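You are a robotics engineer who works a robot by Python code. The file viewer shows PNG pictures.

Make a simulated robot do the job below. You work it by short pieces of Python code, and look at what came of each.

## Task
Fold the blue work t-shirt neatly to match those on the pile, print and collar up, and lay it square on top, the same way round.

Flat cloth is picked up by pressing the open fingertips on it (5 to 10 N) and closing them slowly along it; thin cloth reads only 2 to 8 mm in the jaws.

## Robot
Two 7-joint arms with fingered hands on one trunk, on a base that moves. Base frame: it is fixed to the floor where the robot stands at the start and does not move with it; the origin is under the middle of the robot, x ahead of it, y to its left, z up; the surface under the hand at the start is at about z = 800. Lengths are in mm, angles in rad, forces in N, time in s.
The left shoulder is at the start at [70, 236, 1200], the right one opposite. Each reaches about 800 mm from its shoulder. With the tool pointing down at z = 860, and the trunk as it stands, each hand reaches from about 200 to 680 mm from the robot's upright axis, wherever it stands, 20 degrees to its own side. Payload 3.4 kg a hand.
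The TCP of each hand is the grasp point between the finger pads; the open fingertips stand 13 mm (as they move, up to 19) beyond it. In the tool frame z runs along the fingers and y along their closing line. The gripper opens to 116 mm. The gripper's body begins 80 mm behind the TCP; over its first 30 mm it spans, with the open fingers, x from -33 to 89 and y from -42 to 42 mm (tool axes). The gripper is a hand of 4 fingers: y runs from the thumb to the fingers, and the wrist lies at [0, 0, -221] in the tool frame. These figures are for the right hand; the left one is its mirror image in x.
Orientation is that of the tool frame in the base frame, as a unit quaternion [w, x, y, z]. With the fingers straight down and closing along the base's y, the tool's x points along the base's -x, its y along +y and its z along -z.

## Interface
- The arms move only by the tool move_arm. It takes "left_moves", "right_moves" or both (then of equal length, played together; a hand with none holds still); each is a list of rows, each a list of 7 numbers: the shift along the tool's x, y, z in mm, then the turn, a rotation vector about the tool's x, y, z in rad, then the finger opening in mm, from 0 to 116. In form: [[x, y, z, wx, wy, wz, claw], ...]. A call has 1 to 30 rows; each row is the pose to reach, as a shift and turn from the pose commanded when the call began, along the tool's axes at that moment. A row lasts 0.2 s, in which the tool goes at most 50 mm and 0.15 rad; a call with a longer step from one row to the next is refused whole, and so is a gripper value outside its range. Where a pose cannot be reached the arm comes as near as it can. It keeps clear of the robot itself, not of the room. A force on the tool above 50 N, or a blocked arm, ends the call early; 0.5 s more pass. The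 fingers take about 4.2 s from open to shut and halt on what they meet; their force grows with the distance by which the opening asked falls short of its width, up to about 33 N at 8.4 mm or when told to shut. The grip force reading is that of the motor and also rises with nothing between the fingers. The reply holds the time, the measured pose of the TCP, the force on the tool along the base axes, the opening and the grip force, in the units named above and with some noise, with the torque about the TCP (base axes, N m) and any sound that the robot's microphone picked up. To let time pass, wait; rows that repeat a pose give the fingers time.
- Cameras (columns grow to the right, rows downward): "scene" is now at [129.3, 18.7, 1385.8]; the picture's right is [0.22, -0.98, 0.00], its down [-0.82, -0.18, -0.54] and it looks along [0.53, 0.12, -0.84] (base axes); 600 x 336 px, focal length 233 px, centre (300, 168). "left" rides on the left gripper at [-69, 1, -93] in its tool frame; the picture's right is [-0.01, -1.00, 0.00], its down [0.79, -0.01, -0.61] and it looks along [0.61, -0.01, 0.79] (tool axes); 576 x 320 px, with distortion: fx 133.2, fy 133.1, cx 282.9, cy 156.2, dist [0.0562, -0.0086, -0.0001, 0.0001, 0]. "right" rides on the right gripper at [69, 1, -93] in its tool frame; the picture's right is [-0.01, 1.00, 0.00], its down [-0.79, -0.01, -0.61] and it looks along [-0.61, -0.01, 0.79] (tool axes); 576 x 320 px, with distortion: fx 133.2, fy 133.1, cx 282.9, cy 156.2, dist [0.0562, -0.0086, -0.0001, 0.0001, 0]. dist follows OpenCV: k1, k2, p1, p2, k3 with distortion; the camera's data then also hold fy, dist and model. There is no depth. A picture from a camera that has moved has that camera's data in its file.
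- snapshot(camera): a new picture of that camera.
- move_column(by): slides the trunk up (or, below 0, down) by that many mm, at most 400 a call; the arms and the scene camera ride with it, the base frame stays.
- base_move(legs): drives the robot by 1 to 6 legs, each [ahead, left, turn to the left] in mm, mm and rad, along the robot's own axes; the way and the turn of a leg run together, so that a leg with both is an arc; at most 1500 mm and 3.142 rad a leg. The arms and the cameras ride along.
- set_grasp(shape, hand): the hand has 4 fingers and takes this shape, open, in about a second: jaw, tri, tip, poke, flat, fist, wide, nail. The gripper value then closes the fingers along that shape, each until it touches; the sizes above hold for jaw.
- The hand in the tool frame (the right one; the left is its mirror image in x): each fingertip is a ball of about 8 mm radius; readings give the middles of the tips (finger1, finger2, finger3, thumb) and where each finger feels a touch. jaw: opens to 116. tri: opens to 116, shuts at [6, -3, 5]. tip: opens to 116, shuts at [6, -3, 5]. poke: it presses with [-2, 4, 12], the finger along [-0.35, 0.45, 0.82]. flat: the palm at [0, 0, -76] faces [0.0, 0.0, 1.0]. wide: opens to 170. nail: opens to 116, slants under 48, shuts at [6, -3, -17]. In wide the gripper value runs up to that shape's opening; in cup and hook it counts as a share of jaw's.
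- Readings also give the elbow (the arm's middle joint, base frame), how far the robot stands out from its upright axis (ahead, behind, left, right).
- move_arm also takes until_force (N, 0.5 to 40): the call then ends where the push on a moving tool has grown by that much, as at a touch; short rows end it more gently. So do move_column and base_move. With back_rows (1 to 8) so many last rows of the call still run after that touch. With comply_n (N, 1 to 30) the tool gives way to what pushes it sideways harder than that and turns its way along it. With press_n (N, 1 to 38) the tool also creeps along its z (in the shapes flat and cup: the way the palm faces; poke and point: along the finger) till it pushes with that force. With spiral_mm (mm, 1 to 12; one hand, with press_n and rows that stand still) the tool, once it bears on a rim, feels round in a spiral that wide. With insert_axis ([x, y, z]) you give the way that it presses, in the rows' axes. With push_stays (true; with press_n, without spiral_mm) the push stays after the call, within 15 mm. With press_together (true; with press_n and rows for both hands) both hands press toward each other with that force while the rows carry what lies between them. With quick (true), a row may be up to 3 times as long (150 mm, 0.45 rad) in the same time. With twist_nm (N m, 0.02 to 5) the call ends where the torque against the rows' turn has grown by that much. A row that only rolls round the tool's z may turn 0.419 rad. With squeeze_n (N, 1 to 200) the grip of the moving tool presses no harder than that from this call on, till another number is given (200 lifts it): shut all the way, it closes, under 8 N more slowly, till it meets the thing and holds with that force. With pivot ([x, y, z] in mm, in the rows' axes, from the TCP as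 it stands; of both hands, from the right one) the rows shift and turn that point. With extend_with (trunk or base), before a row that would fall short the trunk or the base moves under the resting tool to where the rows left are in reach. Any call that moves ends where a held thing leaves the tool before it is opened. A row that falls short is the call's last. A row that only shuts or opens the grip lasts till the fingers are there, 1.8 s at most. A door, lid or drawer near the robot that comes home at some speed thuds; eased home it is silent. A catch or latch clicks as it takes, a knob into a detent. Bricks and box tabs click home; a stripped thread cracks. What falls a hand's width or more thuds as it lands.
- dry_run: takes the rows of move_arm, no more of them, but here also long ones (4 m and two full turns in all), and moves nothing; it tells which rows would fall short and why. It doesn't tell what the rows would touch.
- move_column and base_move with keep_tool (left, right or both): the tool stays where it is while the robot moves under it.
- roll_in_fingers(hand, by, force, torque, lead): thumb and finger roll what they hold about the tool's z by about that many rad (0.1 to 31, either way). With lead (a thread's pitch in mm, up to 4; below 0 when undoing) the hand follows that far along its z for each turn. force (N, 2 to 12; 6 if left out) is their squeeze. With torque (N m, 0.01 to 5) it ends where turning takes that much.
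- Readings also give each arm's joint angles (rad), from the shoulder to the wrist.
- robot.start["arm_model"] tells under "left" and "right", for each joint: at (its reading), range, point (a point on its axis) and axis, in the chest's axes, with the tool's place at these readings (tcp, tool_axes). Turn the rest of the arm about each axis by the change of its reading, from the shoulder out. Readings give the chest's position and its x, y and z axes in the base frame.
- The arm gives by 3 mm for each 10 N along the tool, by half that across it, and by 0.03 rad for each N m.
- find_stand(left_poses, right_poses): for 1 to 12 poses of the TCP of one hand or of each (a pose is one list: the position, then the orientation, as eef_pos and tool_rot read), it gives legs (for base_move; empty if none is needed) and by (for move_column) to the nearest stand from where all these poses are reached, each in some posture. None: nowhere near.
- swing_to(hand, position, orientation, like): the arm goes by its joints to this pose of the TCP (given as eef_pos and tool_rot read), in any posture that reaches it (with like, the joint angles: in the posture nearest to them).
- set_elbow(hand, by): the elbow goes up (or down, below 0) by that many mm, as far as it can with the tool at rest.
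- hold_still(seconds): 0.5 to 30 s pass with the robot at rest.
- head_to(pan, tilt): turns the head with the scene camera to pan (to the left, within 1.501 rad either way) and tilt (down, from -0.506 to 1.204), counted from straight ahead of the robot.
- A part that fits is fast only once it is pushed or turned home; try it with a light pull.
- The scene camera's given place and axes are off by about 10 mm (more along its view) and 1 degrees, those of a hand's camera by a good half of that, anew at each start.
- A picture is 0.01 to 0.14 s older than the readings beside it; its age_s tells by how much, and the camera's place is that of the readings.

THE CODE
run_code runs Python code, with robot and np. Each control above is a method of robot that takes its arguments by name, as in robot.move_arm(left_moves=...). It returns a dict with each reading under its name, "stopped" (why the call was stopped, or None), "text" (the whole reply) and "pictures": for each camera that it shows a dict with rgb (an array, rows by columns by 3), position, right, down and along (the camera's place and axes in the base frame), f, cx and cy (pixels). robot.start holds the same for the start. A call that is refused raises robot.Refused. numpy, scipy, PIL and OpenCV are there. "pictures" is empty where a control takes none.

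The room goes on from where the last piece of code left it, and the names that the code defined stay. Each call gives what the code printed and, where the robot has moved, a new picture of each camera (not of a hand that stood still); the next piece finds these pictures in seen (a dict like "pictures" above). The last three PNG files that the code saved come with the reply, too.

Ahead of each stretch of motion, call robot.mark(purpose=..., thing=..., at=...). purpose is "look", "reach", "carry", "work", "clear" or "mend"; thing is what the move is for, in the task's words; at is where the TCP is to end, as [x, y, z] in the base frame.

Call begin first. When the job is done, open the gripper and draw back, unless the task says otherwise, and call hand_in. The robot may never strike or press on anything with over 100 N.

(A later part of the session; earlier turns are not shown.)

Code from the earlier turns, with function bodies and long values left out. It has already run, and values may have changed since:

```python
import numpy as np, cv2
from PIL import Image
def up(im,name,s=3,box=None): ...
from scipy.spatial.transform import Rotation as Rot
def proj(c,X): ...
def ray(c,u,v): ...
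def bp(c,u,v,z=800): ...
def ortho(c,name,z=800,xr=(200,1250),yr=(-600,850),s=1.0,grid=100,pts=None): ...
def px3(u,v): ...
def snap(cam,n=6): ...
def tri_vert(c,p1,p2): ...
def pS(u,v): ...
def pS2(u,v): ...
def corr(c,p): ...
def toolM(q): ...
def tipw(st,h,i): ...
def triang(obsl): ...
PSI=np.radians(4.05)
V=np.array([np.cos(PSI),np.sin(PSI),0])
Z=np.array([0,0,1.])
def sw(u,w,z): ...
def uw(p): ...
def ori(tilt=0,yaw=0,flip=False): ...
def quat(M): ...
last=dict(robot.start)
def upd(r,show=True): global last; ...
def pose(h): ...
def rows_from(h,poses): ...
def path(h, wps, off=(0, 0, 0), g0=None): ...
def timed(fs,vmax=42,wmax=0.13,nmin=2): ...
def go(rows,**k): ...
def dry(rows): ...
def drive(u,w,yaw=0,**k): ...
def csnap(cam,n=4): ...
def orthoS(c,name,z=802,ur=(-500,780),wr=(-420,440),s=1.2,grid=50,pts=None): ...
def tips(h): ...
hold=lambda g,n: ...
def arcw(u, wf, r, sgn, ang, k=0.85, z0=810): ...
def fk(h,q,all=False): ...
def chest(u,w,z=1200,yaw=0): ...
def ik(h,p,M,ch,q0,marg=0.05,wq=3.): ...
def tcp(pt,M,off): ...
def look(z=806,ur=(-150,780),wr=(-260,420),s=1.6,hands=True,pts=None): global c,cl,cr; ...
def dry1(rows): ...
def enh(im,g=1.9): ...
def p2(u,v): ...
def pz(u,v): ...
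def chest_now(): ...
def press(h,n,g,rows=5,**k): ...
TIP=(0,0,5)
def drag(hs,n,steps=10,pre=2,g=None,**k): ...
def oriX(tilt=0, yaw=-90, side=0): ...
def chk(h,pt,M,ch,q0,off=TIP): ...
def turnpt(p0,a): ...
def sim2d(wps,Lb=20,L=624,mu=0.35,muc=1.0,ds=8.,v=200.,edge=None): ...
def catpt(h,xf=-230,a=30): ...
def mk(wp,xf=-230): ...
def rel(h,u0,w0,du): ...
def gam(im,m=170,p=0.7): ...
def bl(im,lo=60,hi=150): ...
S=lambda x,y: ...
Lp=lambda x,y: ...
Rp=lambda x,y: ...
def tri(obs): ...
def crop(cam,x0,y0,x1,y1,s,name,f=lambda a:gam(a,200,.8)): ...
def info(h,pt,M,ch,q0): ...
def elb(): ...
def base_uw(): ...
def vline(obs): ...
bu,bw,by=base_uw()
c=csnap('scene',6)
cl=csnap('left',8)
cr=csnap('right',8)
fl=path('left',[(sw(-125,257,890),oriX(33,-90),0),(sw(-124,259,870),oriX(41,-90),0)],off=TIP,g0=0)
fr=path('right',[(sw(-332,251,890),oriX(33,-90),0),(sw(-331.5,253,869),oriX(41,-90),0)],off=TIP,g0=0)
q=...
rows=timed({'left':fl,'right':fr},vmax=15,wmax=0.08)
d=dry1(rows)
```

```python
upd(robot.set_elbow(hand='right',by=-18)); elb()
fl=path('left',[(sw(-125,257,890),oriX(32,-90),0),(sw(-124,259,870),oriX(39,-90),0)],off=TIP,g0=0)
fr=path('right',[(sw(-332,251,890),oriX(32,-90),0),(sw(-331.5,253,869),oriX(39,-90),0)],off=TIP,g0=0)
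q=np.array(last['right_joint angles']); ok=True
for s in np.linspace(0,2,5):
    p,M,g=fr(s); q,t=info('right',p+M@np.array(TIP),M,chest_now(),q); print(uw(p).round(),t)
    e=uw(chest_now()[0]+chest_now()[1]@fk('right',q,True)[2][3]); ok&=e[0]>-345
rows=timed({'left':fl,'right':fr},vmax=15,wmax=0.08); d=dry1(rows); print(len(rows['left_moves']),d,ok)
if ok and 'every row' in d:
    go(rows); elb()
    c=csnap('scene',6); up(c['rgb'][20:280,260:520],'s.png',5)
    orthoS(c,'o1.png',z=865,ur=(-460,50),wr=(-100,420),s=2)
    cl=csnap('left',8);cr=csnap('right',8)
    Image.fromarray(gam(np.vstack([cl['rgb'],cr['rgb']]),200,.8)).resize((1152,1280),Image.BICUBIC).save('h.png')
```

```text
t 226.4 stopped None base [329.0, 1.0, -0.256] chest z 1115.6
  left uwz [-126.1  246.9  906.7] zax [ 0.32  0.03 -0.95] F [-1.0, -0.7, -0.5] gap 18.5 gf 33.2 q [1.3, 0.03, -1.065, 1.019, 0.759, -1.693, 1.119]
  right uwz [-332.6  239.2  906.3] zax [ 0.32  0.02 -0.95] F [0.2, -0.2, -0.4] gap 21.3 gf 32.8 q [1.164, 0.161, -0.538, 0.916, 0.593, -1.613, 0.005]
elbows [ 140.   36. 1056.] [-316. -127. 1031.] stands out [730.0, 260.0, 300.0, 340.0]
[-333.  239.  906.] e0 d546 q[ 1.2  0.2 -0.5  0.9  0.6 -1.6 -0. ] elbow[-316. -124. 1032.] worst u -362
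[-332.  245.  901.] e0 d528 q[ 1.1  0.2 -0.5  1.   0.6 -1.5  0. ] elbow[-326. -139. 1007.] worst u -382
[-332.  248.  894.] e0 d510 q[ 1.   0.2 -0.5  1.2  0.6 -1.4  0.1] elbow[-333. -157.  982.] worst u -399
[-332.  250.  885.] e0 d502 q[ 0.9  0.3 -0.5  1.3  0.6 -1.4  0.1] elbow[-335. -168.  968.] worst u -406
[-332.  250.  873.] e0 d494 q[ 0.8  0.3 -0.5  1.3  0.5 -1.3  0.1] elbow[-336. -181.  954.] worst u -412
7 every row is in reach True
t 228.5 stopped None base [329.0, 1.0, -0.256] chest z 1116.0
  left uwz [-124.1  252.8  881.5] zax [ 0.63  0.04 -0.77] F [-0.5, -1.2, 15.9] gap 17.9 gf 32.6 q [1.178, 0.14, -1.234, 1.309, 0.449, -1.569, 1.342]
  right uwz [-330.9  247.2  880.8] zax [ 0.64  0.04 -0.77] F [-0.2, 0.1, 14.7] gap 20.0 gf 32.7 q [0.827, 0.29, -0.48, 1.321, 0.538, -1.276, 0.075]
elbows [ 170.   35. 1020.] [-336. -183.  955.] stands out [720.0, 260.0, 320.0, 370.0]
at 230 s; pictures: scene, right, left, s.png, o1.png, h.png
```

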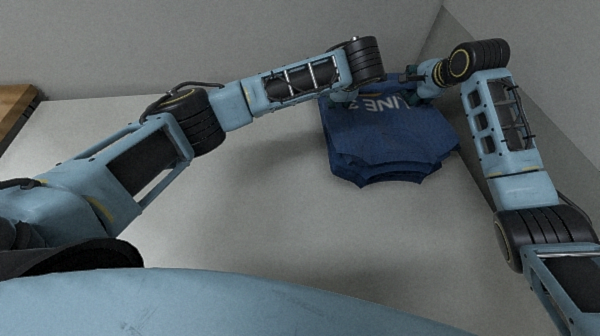

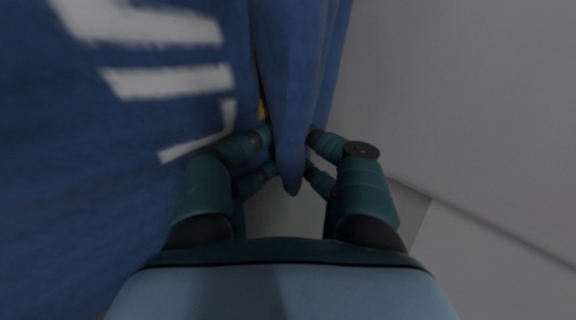

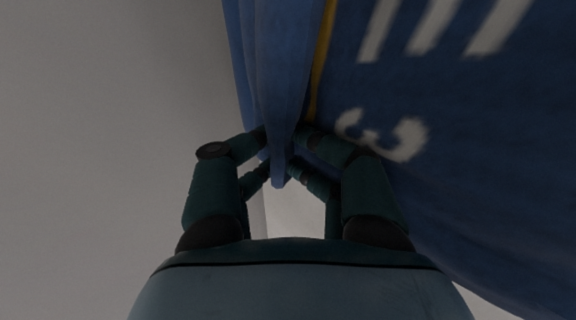

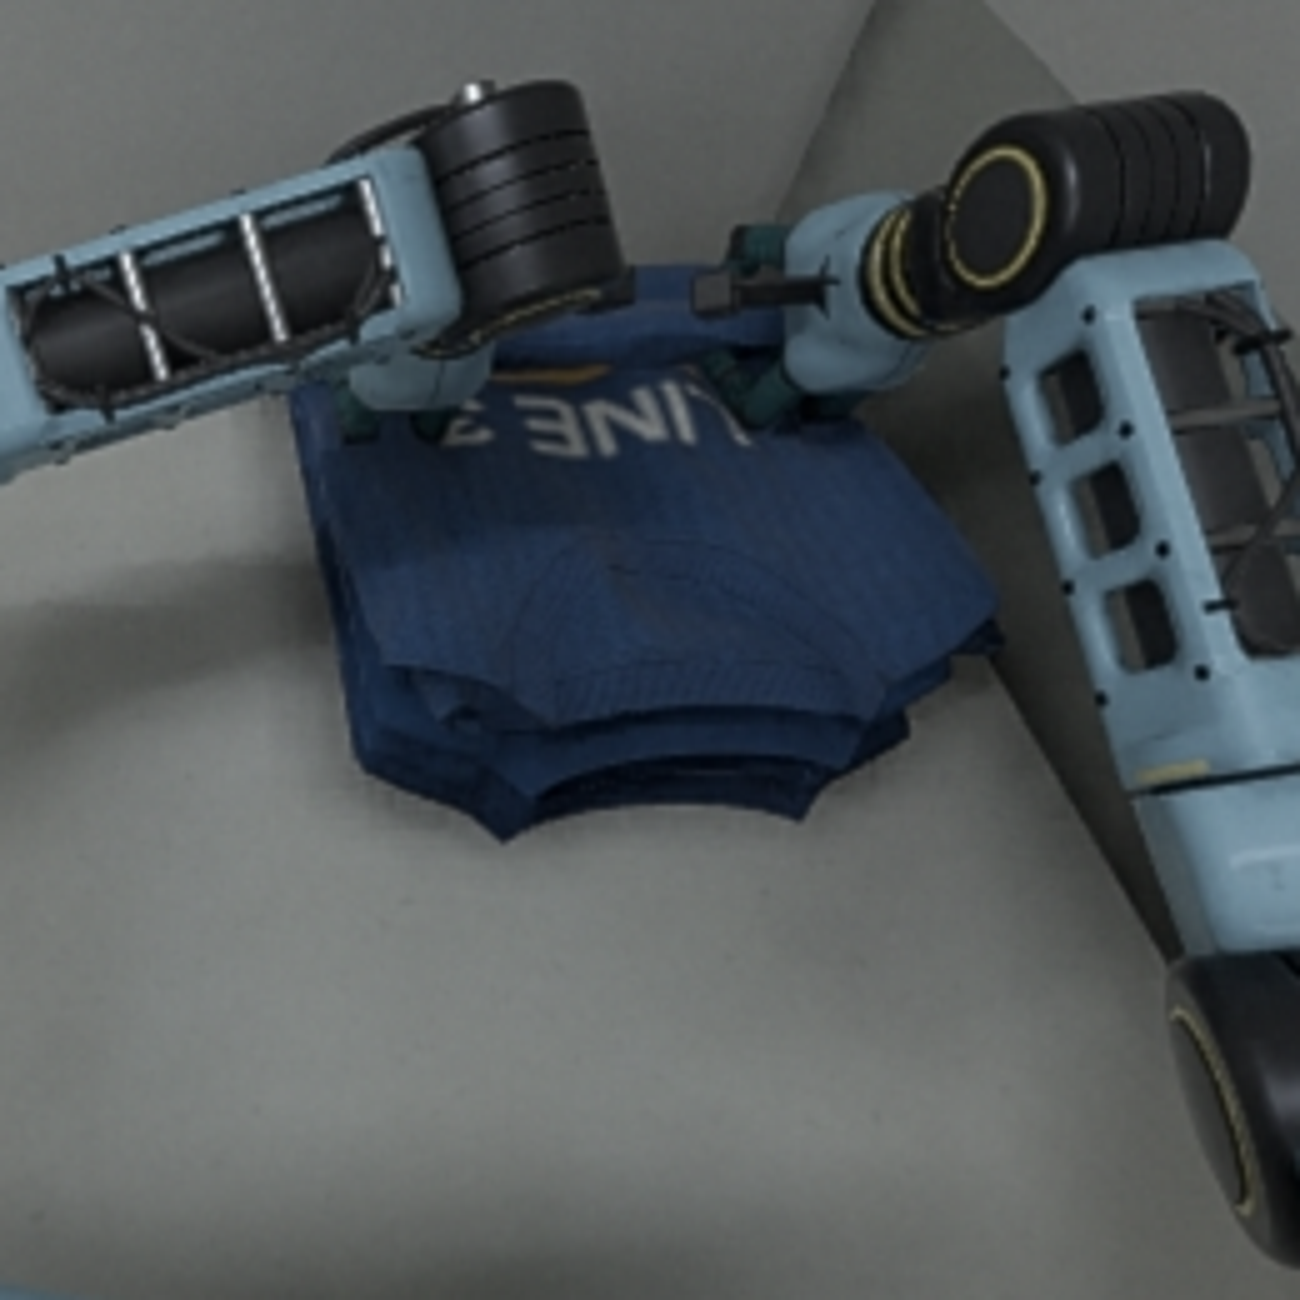

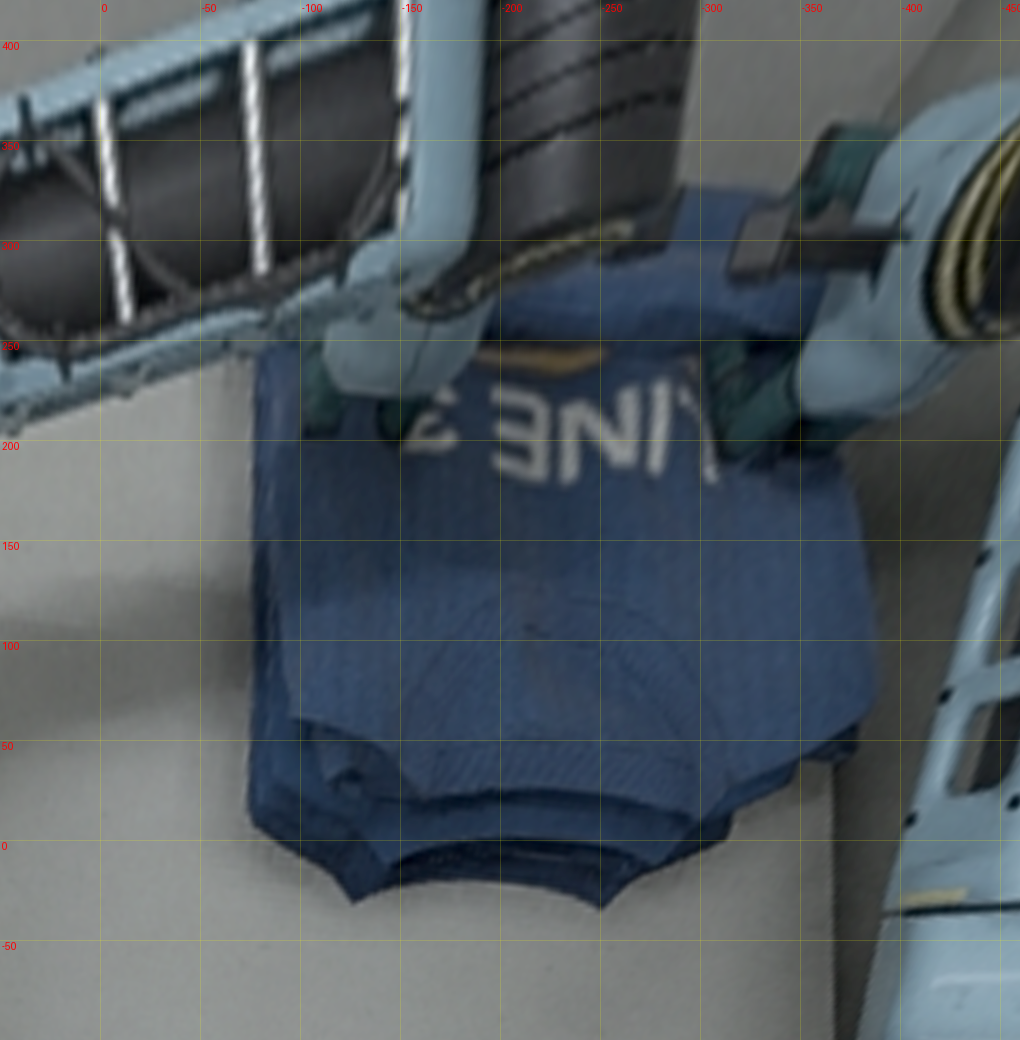

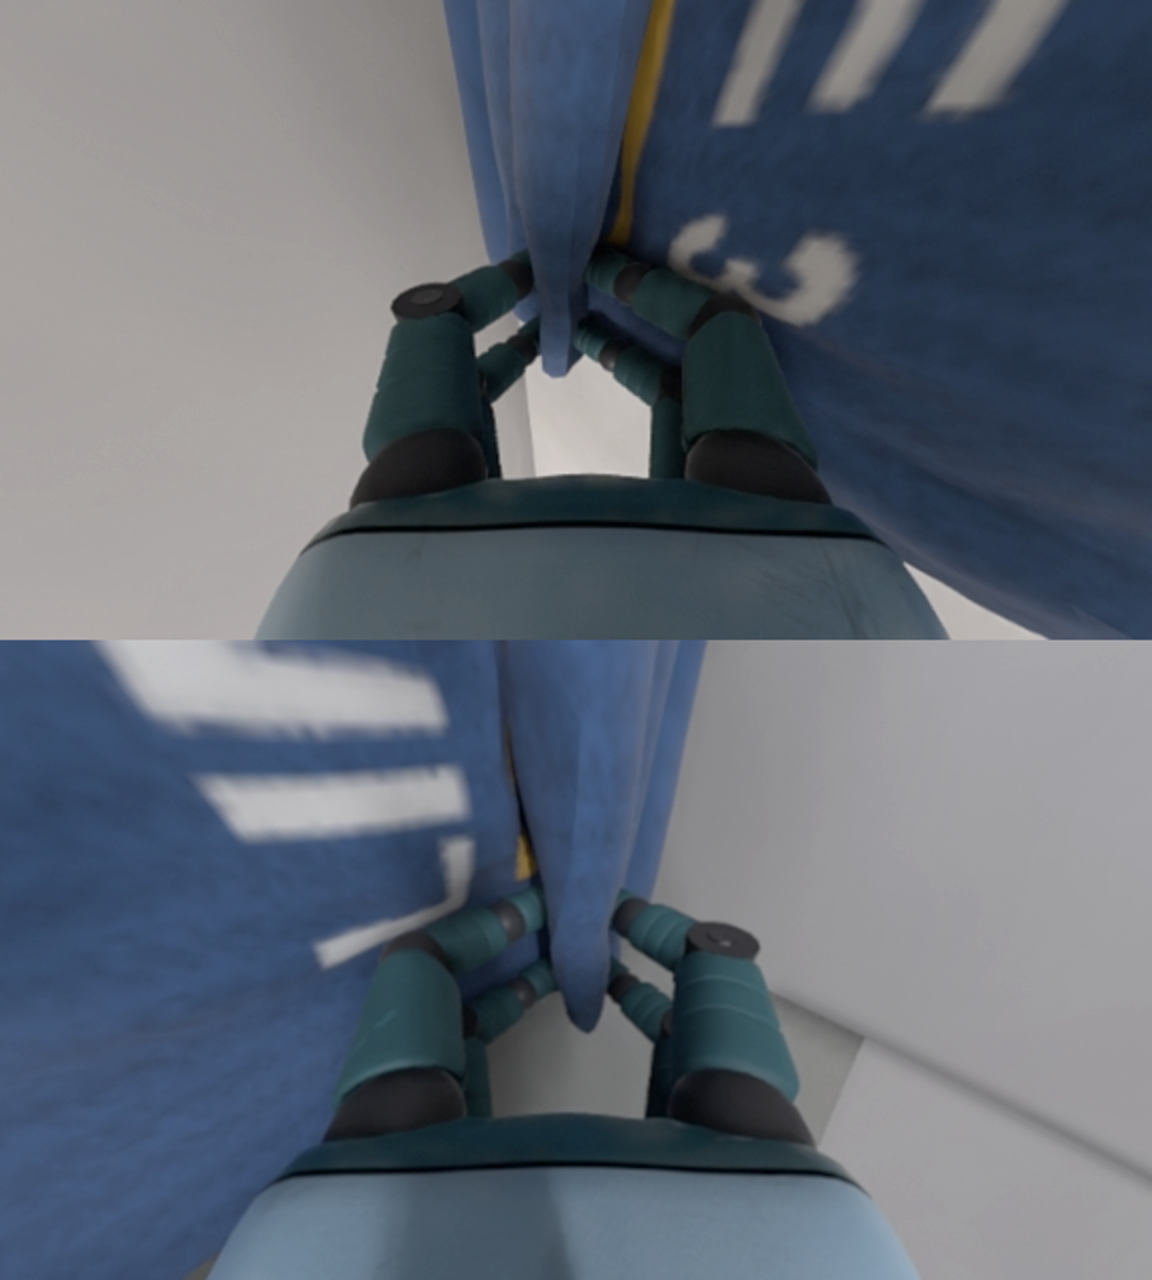

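```python
print([uw(t).round() for t in tips('left')],[uw(t).round() for t in tips('right')]); print(last['left_fingertips'],last['right_fingertips'],last['left_moment'],last['right_moment'])
crop(c,320,70,440,130,12,'z.png',lambda a:gam(a,130,.8))
```

```text
[array([-143.,  264.,  888.]), array([-105.,  265.,  887.]), array([-105.,  248.,  878.]), array([-143.,  246.,  876.])] [array([-311.,  261.,  886.]), array([-350.,  263.,  889.]), array([-350.,  242.,  875.]), array([-312.,  240.,  874.])]
[[-18.9, 12.9, 2.8], [19.3, 13.0, 3.7], [19.5, -6.0, -0.4], [-18.9, -8.8, -0.2]] [[19.6, 14.0, 4.5], [-19.1, 17.3, 4.3], [-19.3, -7.5, 1.4], [18.9, -9.8, 0.2]] [0.07, -0.06, 0.09] [-0.01, 0.24, -0.05]
at 230 s; pictures: z.png
```

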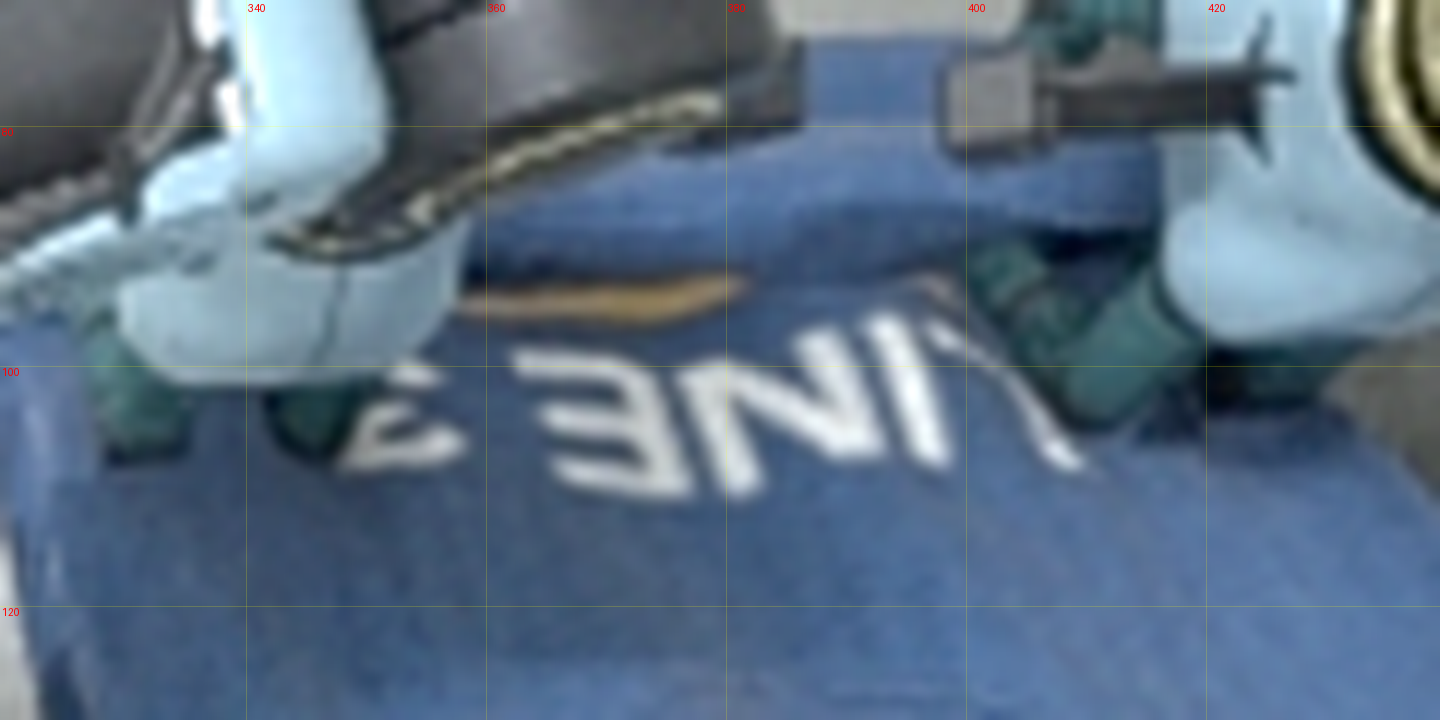

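```python
for n,a,cam,b in [('E far-left',(362.3,99.3),cl,(368,61)),('E near-left',(365.3,108.3),cl,(481,54)),('I near',(397.5,108),cr,(112,(810-640)/2)),('I far',(392.7,96),cr,(232,(795-640)/2)),('L near',(409,108.5),cr,(160,(957-640)/2))]:
    print(n,tri([(c,a),(cam,b)]))
print(uw(c['position']).round())
```

```text
E far-left (array([-190.,  211.,  878.]), [0.6, 0.6])
E near-left (array([-191.,  181.,  875.]), [1.0, 1.0])
I near (array([-273.,  177.,  872.]), [0.2, 0.2])
I far (array([-274.,  220.,  874.]), [0.0, 0.0])
L near (array([-305.,  175.,  869.]), [1.6, 1.6])
[  19. -236. 1287.]
at 230 s; pictures: none, as the robot has not moved
```

```python
def rows_cmd(p0,M0_,poses):
    return [list(map(float,np.r_[M0_.T@(p-p0),Rot.from_matrix(M0_.T@M).as_rotvec(),np.clip(g,0,116)])) for p,M,g in poses]
def nearpose(u,w,z,t,g):
    M=oriX(t,-90); d=np.cos(np.radians(t))*V+np.sin(np.radians(t))*Z
    return tcp(sw(u,w,z)+d*(max(g,6)/2+8),M,TIP),M,g
robot.mark(purpose='clear',thing='folded blue t-shirt',at=sw(-124,272,907).tolist())
Mc=oriX(39,-90); cmdL=tcp(sw(-124,259,870),Mc,TIP); cmdR=tcp(sw(-331.5,253,869),Mc,TIP)
G=[0,7,14,22,30,38,46,54,62]; zz=[876,879,880,880,880,880,880,880,880]
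rows={'left_moves':rows_cmd(cmdL,Mc,[nearpose(-124,248,z+0.5,39,g) for g,z in zip(G,zz)]),
      'right_moves':rows_cmd(cmdR,Mc,[nearpose(-331.5,242,z-1,39,g) for g,z in zip(G,zz)])}
d=dry1(rows); assert 'every row' in d, d
go(rows); elb()
print([uw(t).round() for t in tips('left')],[uw(t).round() for t in tips('right')])
c=csnap('scene',6); up(c['rgb'][20:280,260:520],'s.png',5)
cl=csnap('left',8);cr=csnap('right',8)
Image.fromarray(gam(np.vstack([cl['rgb'],cr['rgb']]),200,.8)).resize((1440,1600),Image.BICUBIC).save('h.png')
```

```text
t 232.3 stopped None base [329.0, 1.0, -0.256] chest z 1115.6
  left uwz [-123.8  274.5  909.3] zax [ 0.62  0.04 -0.78] F [-0.9, -0.2, 1.7] gap 64.2 gf 9.7 q [1.237, 0.124, -1.187, 1.248, 0.483, -1.581, 1.272]
  right uwz [-331.3  268.4  908.2] zax [ 0.63  0.04 -0.77] F [0.5, 0.4, 2.3] gap 62.9 gf 0.1 q [0.939, 0.246, -0.483, 1.227, 0.543, -1.311, 0.058]
elbows [ 165.   40. 1036.] [-330. -162.  977.] stands out [760.0, 260.0, 320.0, 360.0]
[array([-142.,  308.,  929.]), array([-105.,  307.,  929.]), array([-105.,  249.,  882.]), array([-143.,  244.,  879.])] [array([-311.,  300.,  929.]), array([-351.,  301.,  929.]), array([-350.,  238.,  878.]), array([-312.,  241.,  879.])]
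at 233 s; pictures: scene, right, left, s.png, h.png
```

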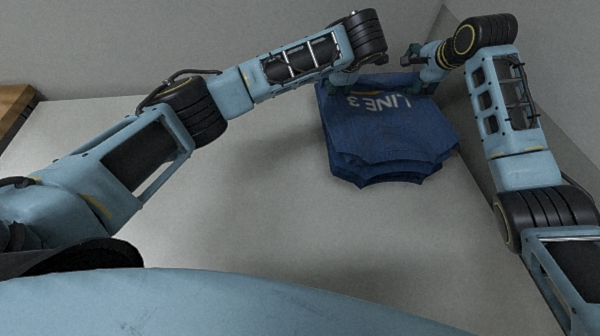

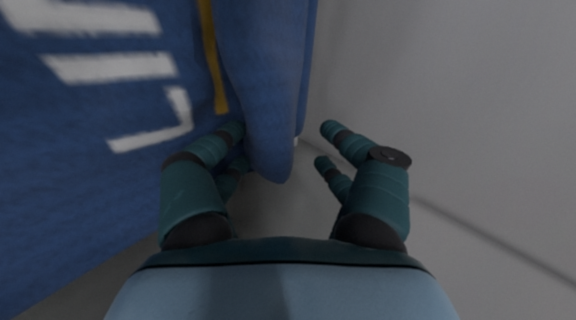

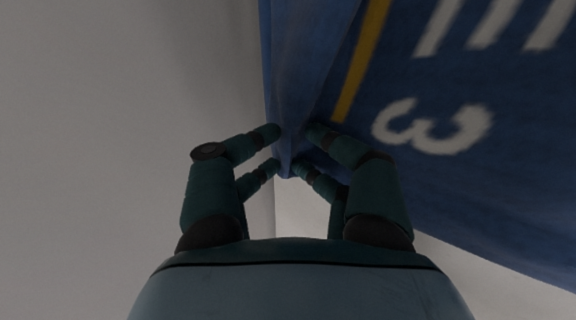

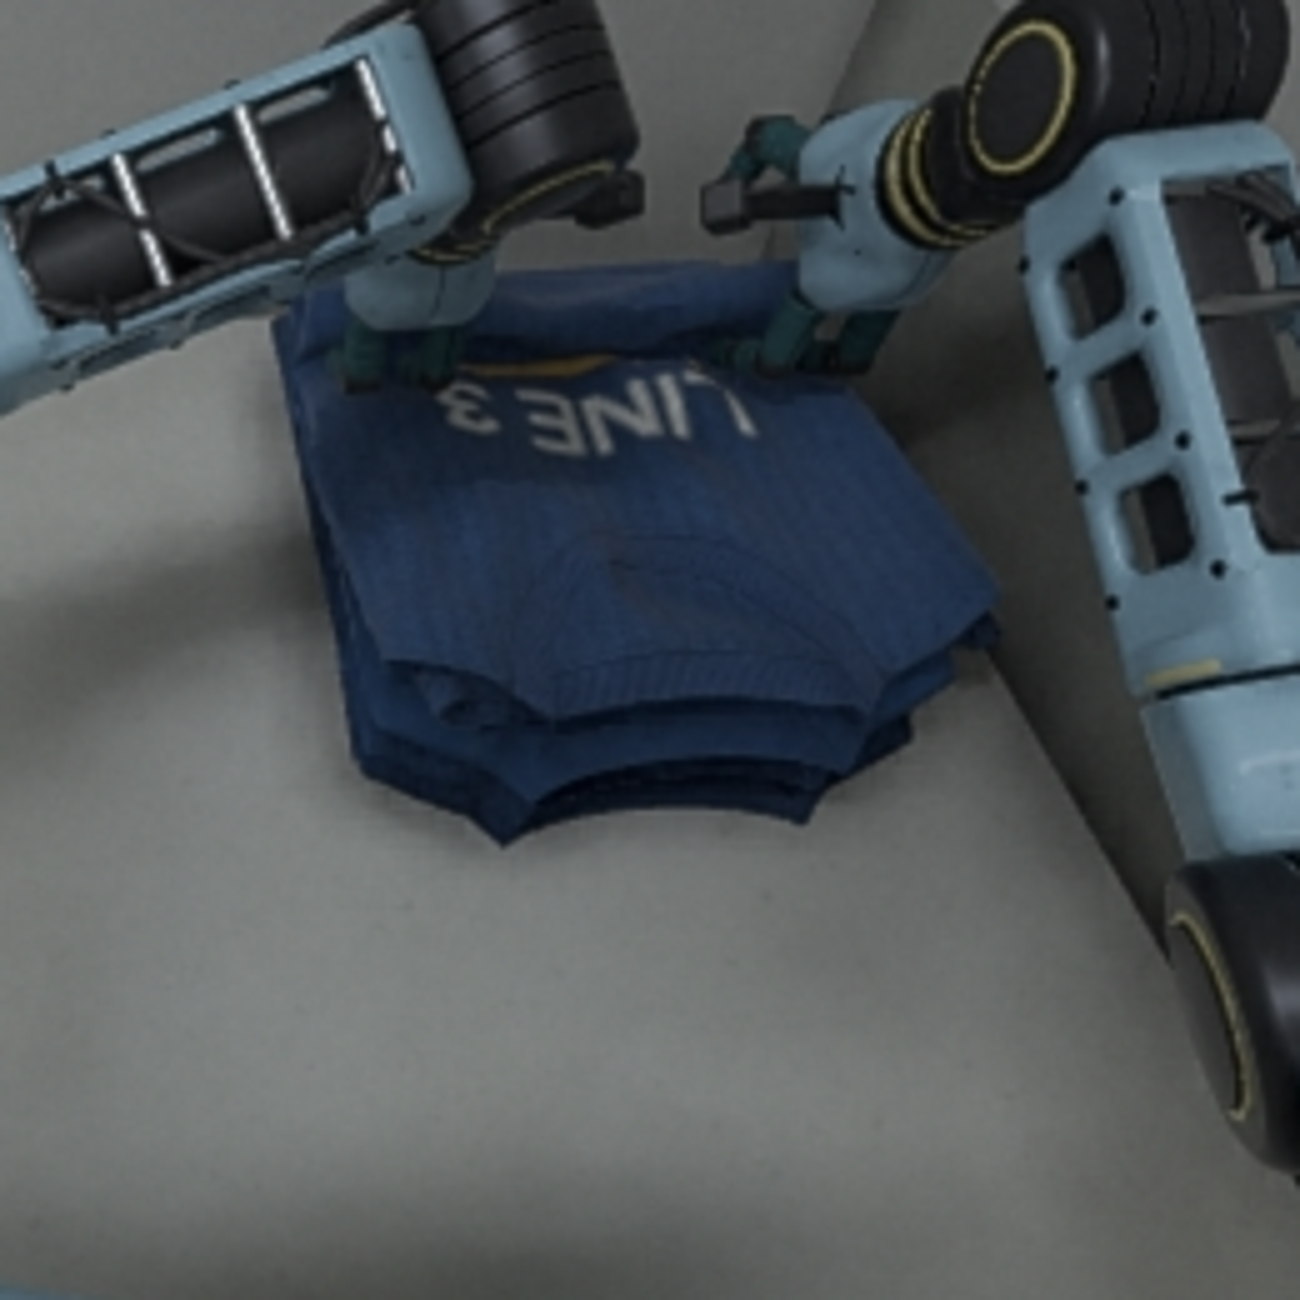

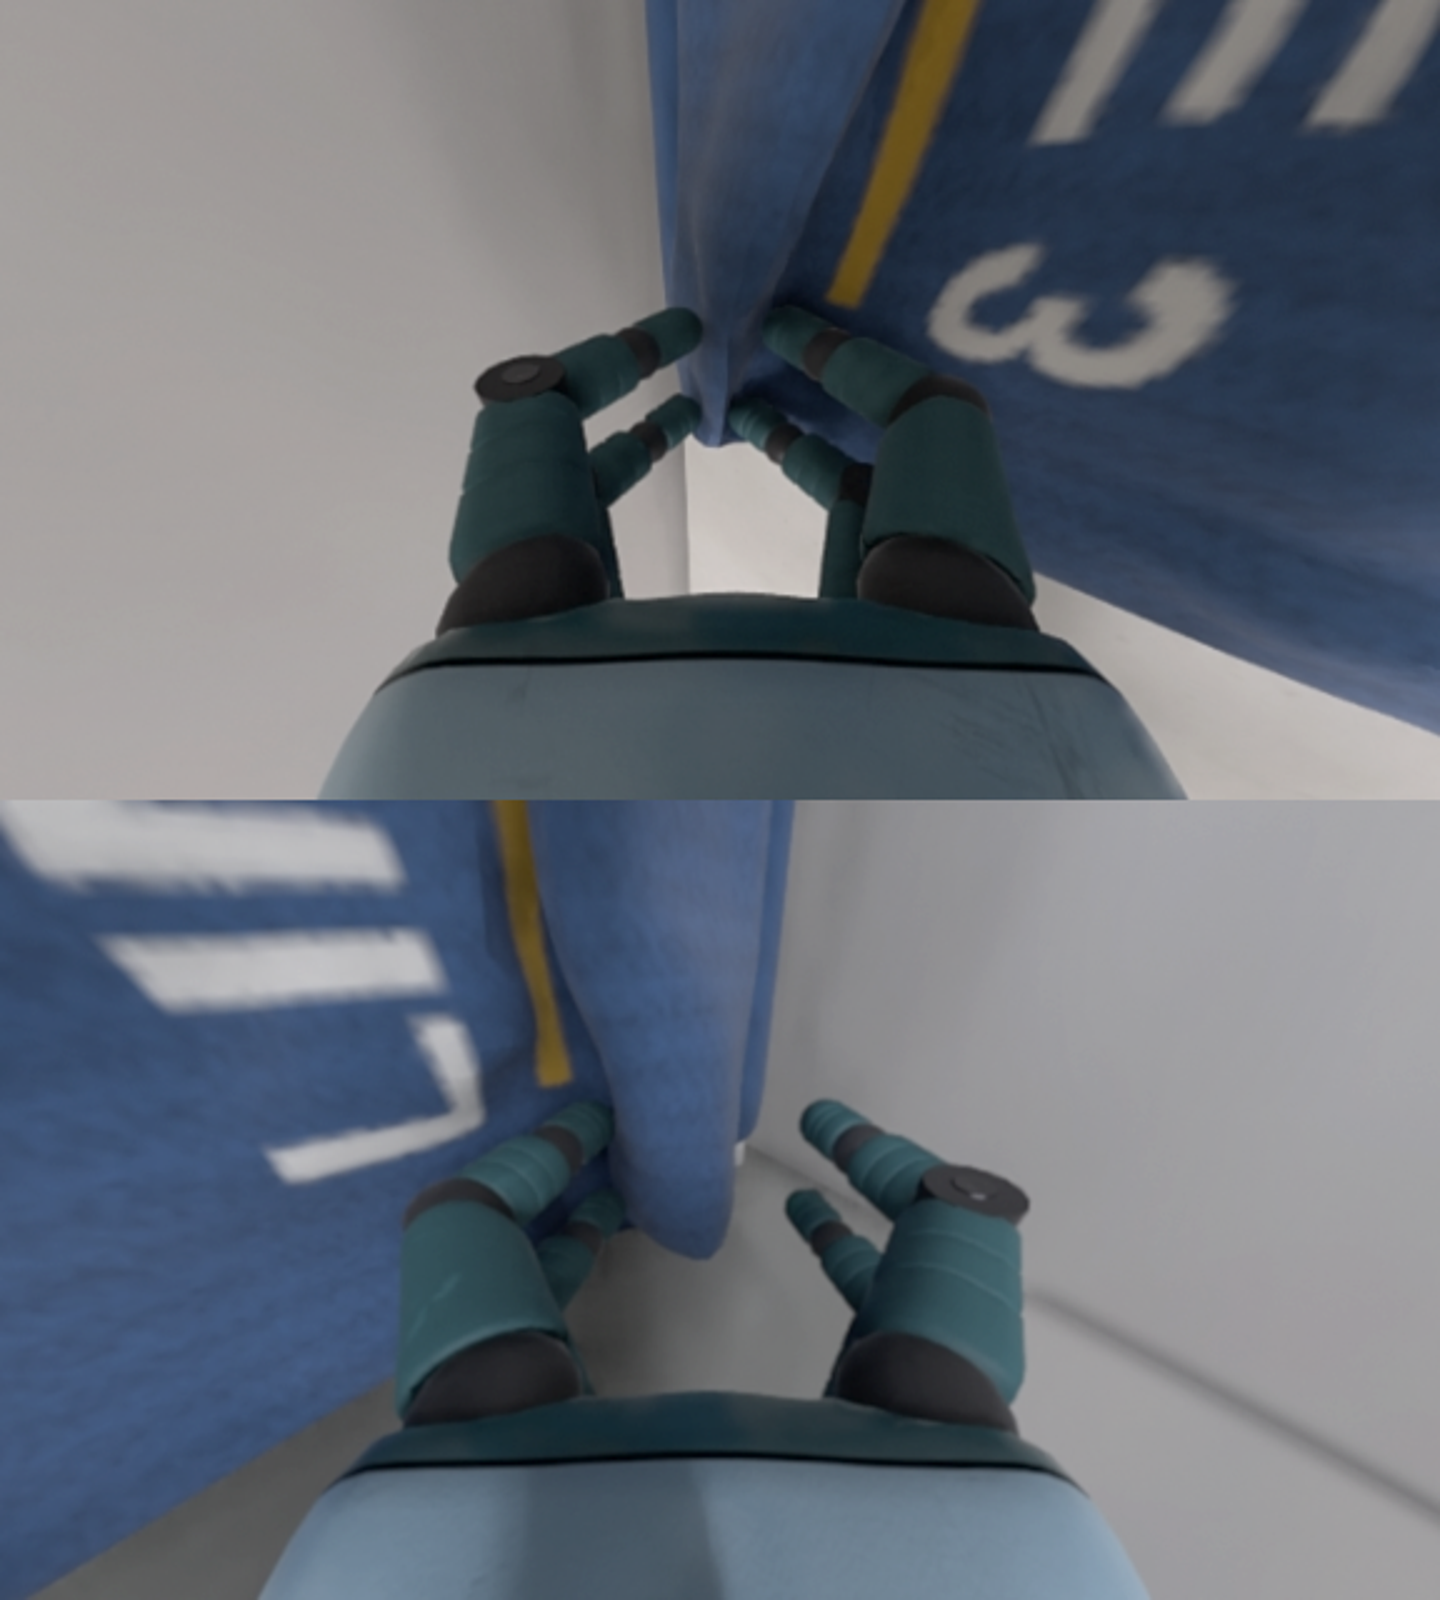

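```python
print(last['text'])
r=robot.snapshot(camera='left'); print({k:v for k,v in r.items() if k not in('pictures',)})
up(gam(r['pictures']['left']['rgb'],200,.8),'h.png',2)
```

```text
clock: 232.3
left_eef_pos: [968.6, -118.1, 909.3]
left_tool_rot: [0.227, 0.643, 0.69, 0.241]
left_wrist_force: [-0.9, -0.2, 1.7]
left_moment: [-0.01, -0.11, 0.05]
left_finger_gap: 64.2
left_gripper_force: 9.7
left_shape: jaw
left_fingertips: [[-18.4, 38.2, 5.6], [18.7, 37.9, 4.9], [19.0, -37.4, 5.5], [-19.0, -43.1, 4.5]]
left_joint angles: [1.237, 0.124, -1.187, 1.248, 0.483, -1.581, 1.272]
left_elbow: [714.0, 153.0, 1036.0]
right_eef_pos: [977.1, -325.5, 908.2]
right_tool_rot: [0.23, 0.643, 0.688, 0.246]
right_wrist_force: [0.5, 0.4, 2.3]
right_moment: [-0.02, 0.1, -0.03]
right_finger_gap: 62.9
right_gripper_force: 0.1
right_shape: jaw
right_fingertips: [[19.9, 38.0, 3.8], [-19.4, 38.6, 4.7], [-19.0, -42.9, 4.5], [19.3, -39.5, 5.6]]
right_joint angles: [0.939, 0.246, -0.483, 1.227, 0.543, -1.311, 0.058]
right_elbow: [548.0, -355.0, 977.0]
left joints allow a turn about the tool's z of: [4.538, -2.269]
right joints allow a turn about the tool's z of: [3.491, -3.316]
trunk travel left (down, up): [-622.0, 318.0]
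robot x, y, heading: [329.0, 1.0, -0.256]
stands out: [760.0, 260.0, 320.0, 360.0]
chest position: [333.3, 0.3, 1115.6]
chest axes: [[0.9674, -0.2531, -0.0034], [0.2531, 0.9674, 0.0003], [0.0032, -0.0012, 1.0]]
head pan, tilt: [0.218, 0.993]
stops so far: 1
{'stopped': None, 'text': 'taken', 'taken': ''}
at 233 s; pictures: h.png
```

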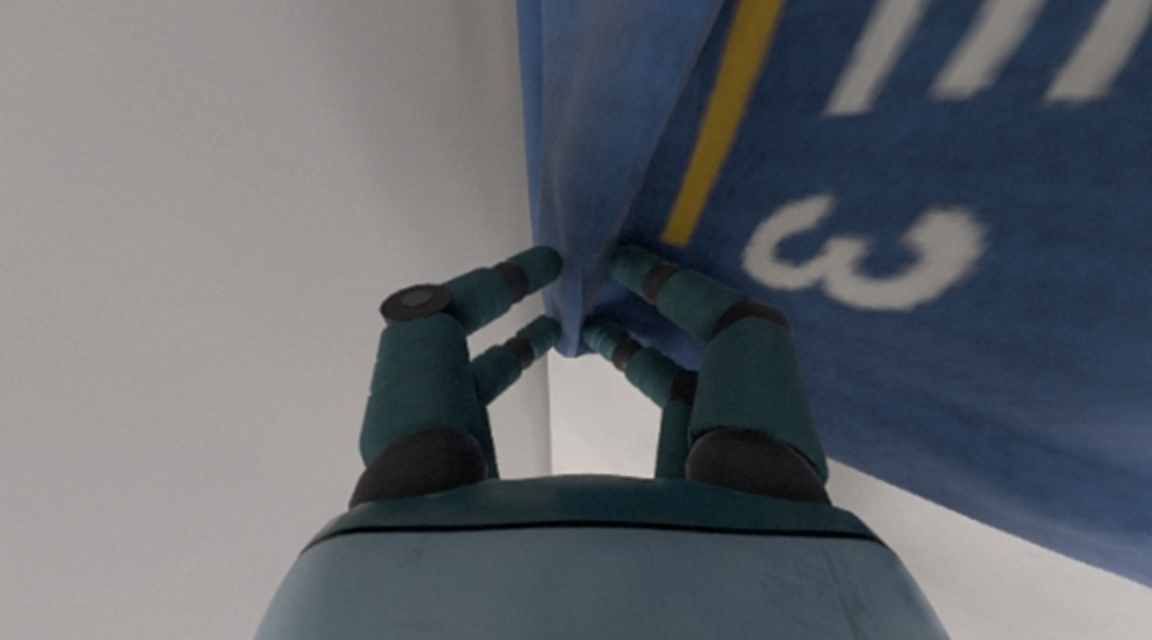

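```python
r=upd(robot.hold_still(seconds=0.5)); print(r['text'][:900])
```

```text
t 233.4 stopped None base [328.9, 1.0, -0.256] chest z 1115.6
  left uwz [-123.8  274.9  909.4] zax [ 0.62  0.04 -0.78] F [-1.2, -1.1, -0.4] gap 25.2 gf 1.6 q [1.237, 0.124, -1.187, 1.246, 0.483, -1.58, 1.271]
  right uwz [-331.6  268.1  907.9] zax [ 0.63  0.04 -0.78] F [-0.3, 0.4, 1.5] gap 61.6 gf 0.0 q [0.937, 0.246, -0.483, 1.227, 0.543, -1.312, 0.059]
clock: 233.4
left_eef_pos: [969.0, -118.1, 909.4]
left_tool_rot: [0.227, 0.643, 0.69, 0.242]
left_wrist_force: [-1.2, -1.1, -0.4]
left_mean force: [-1.08, -1.01, -0.19]
left_moment: [0.09, -0.15, 0.13]
left_finger_gap: 25.2
left_gripper_force: 1.6
left_shape: jaw
left_fingertips: [[-18.1, 15.8, 3.0], [19.5, 14.9, 3.0], [19.4, -14.3, 3.0], [-18.3, -21.7, 4.0]]
left_joint angles: [1.237, 0.124, -1.187, 1.246, 0.483, -1.58, 1.271]
left_elbow: [714.0, 153.0, 1036.0]
right_eef_pos: [976.8, -325.8, 907.9]
right_tool_rot: [0.229, 0.644, 0.688, 0.245]
right_wrist_force: [-0.3, 0.4, 1.5]
right_mean force: [-0.5, 0.39, 1.7]
right_moment: [0.0, 0.09, -0.04]
right_finger_gap: 61.6
right_gripper_force: 0.0
right_shape: jaw
right_fingertips: [[19.9, 38.0, 3.8], [-19.4, 38.6, 4.7], [-19.2, -40.3, 5.1], [19.3, -38.5, 4.5]]
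right_joint angles: [0.937, 0.246, -0.483, 1.227, 0.543, -1.312, 0.059]
right_elb
at 233 s; pictures: scene, left
```

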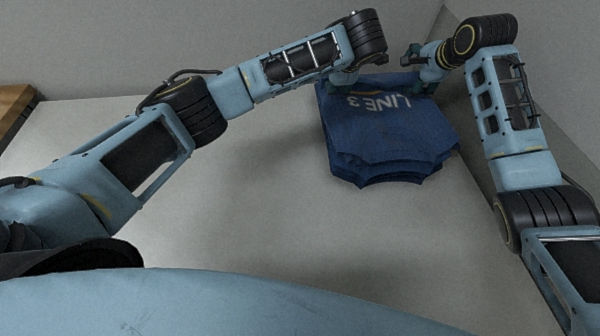

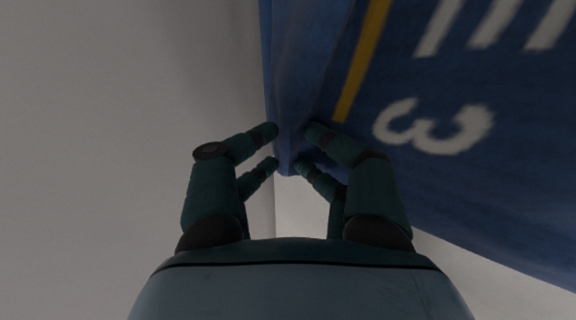

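```python
c=csnap('scene',14); crop(c,305,55,445,125,11,'z.png',lambda a:gam(a,120,.8))
cl=csnap('left',10);cr=csnap('right',10)
crop(cl,230,0,370,200,6,'a.png',lambda a:gam(a,150,.8)); crop(cr,200,0,340,200,6,'b.png',lambda a:gam(a,170,.9))
Image.fromarray(np.hstack([np.array(Image.open('a.png')),np.array(Image.open('b.png'))])).save('h.png')
Image.open('z.png').save('z.png')
print(uw(cl['position']).round(),uw(cr['position']).round())
```

```text
[-193.  216.  983.] [-264.  210.  981.]
at 233 s; pictures: b.png, h.png, z.png
```

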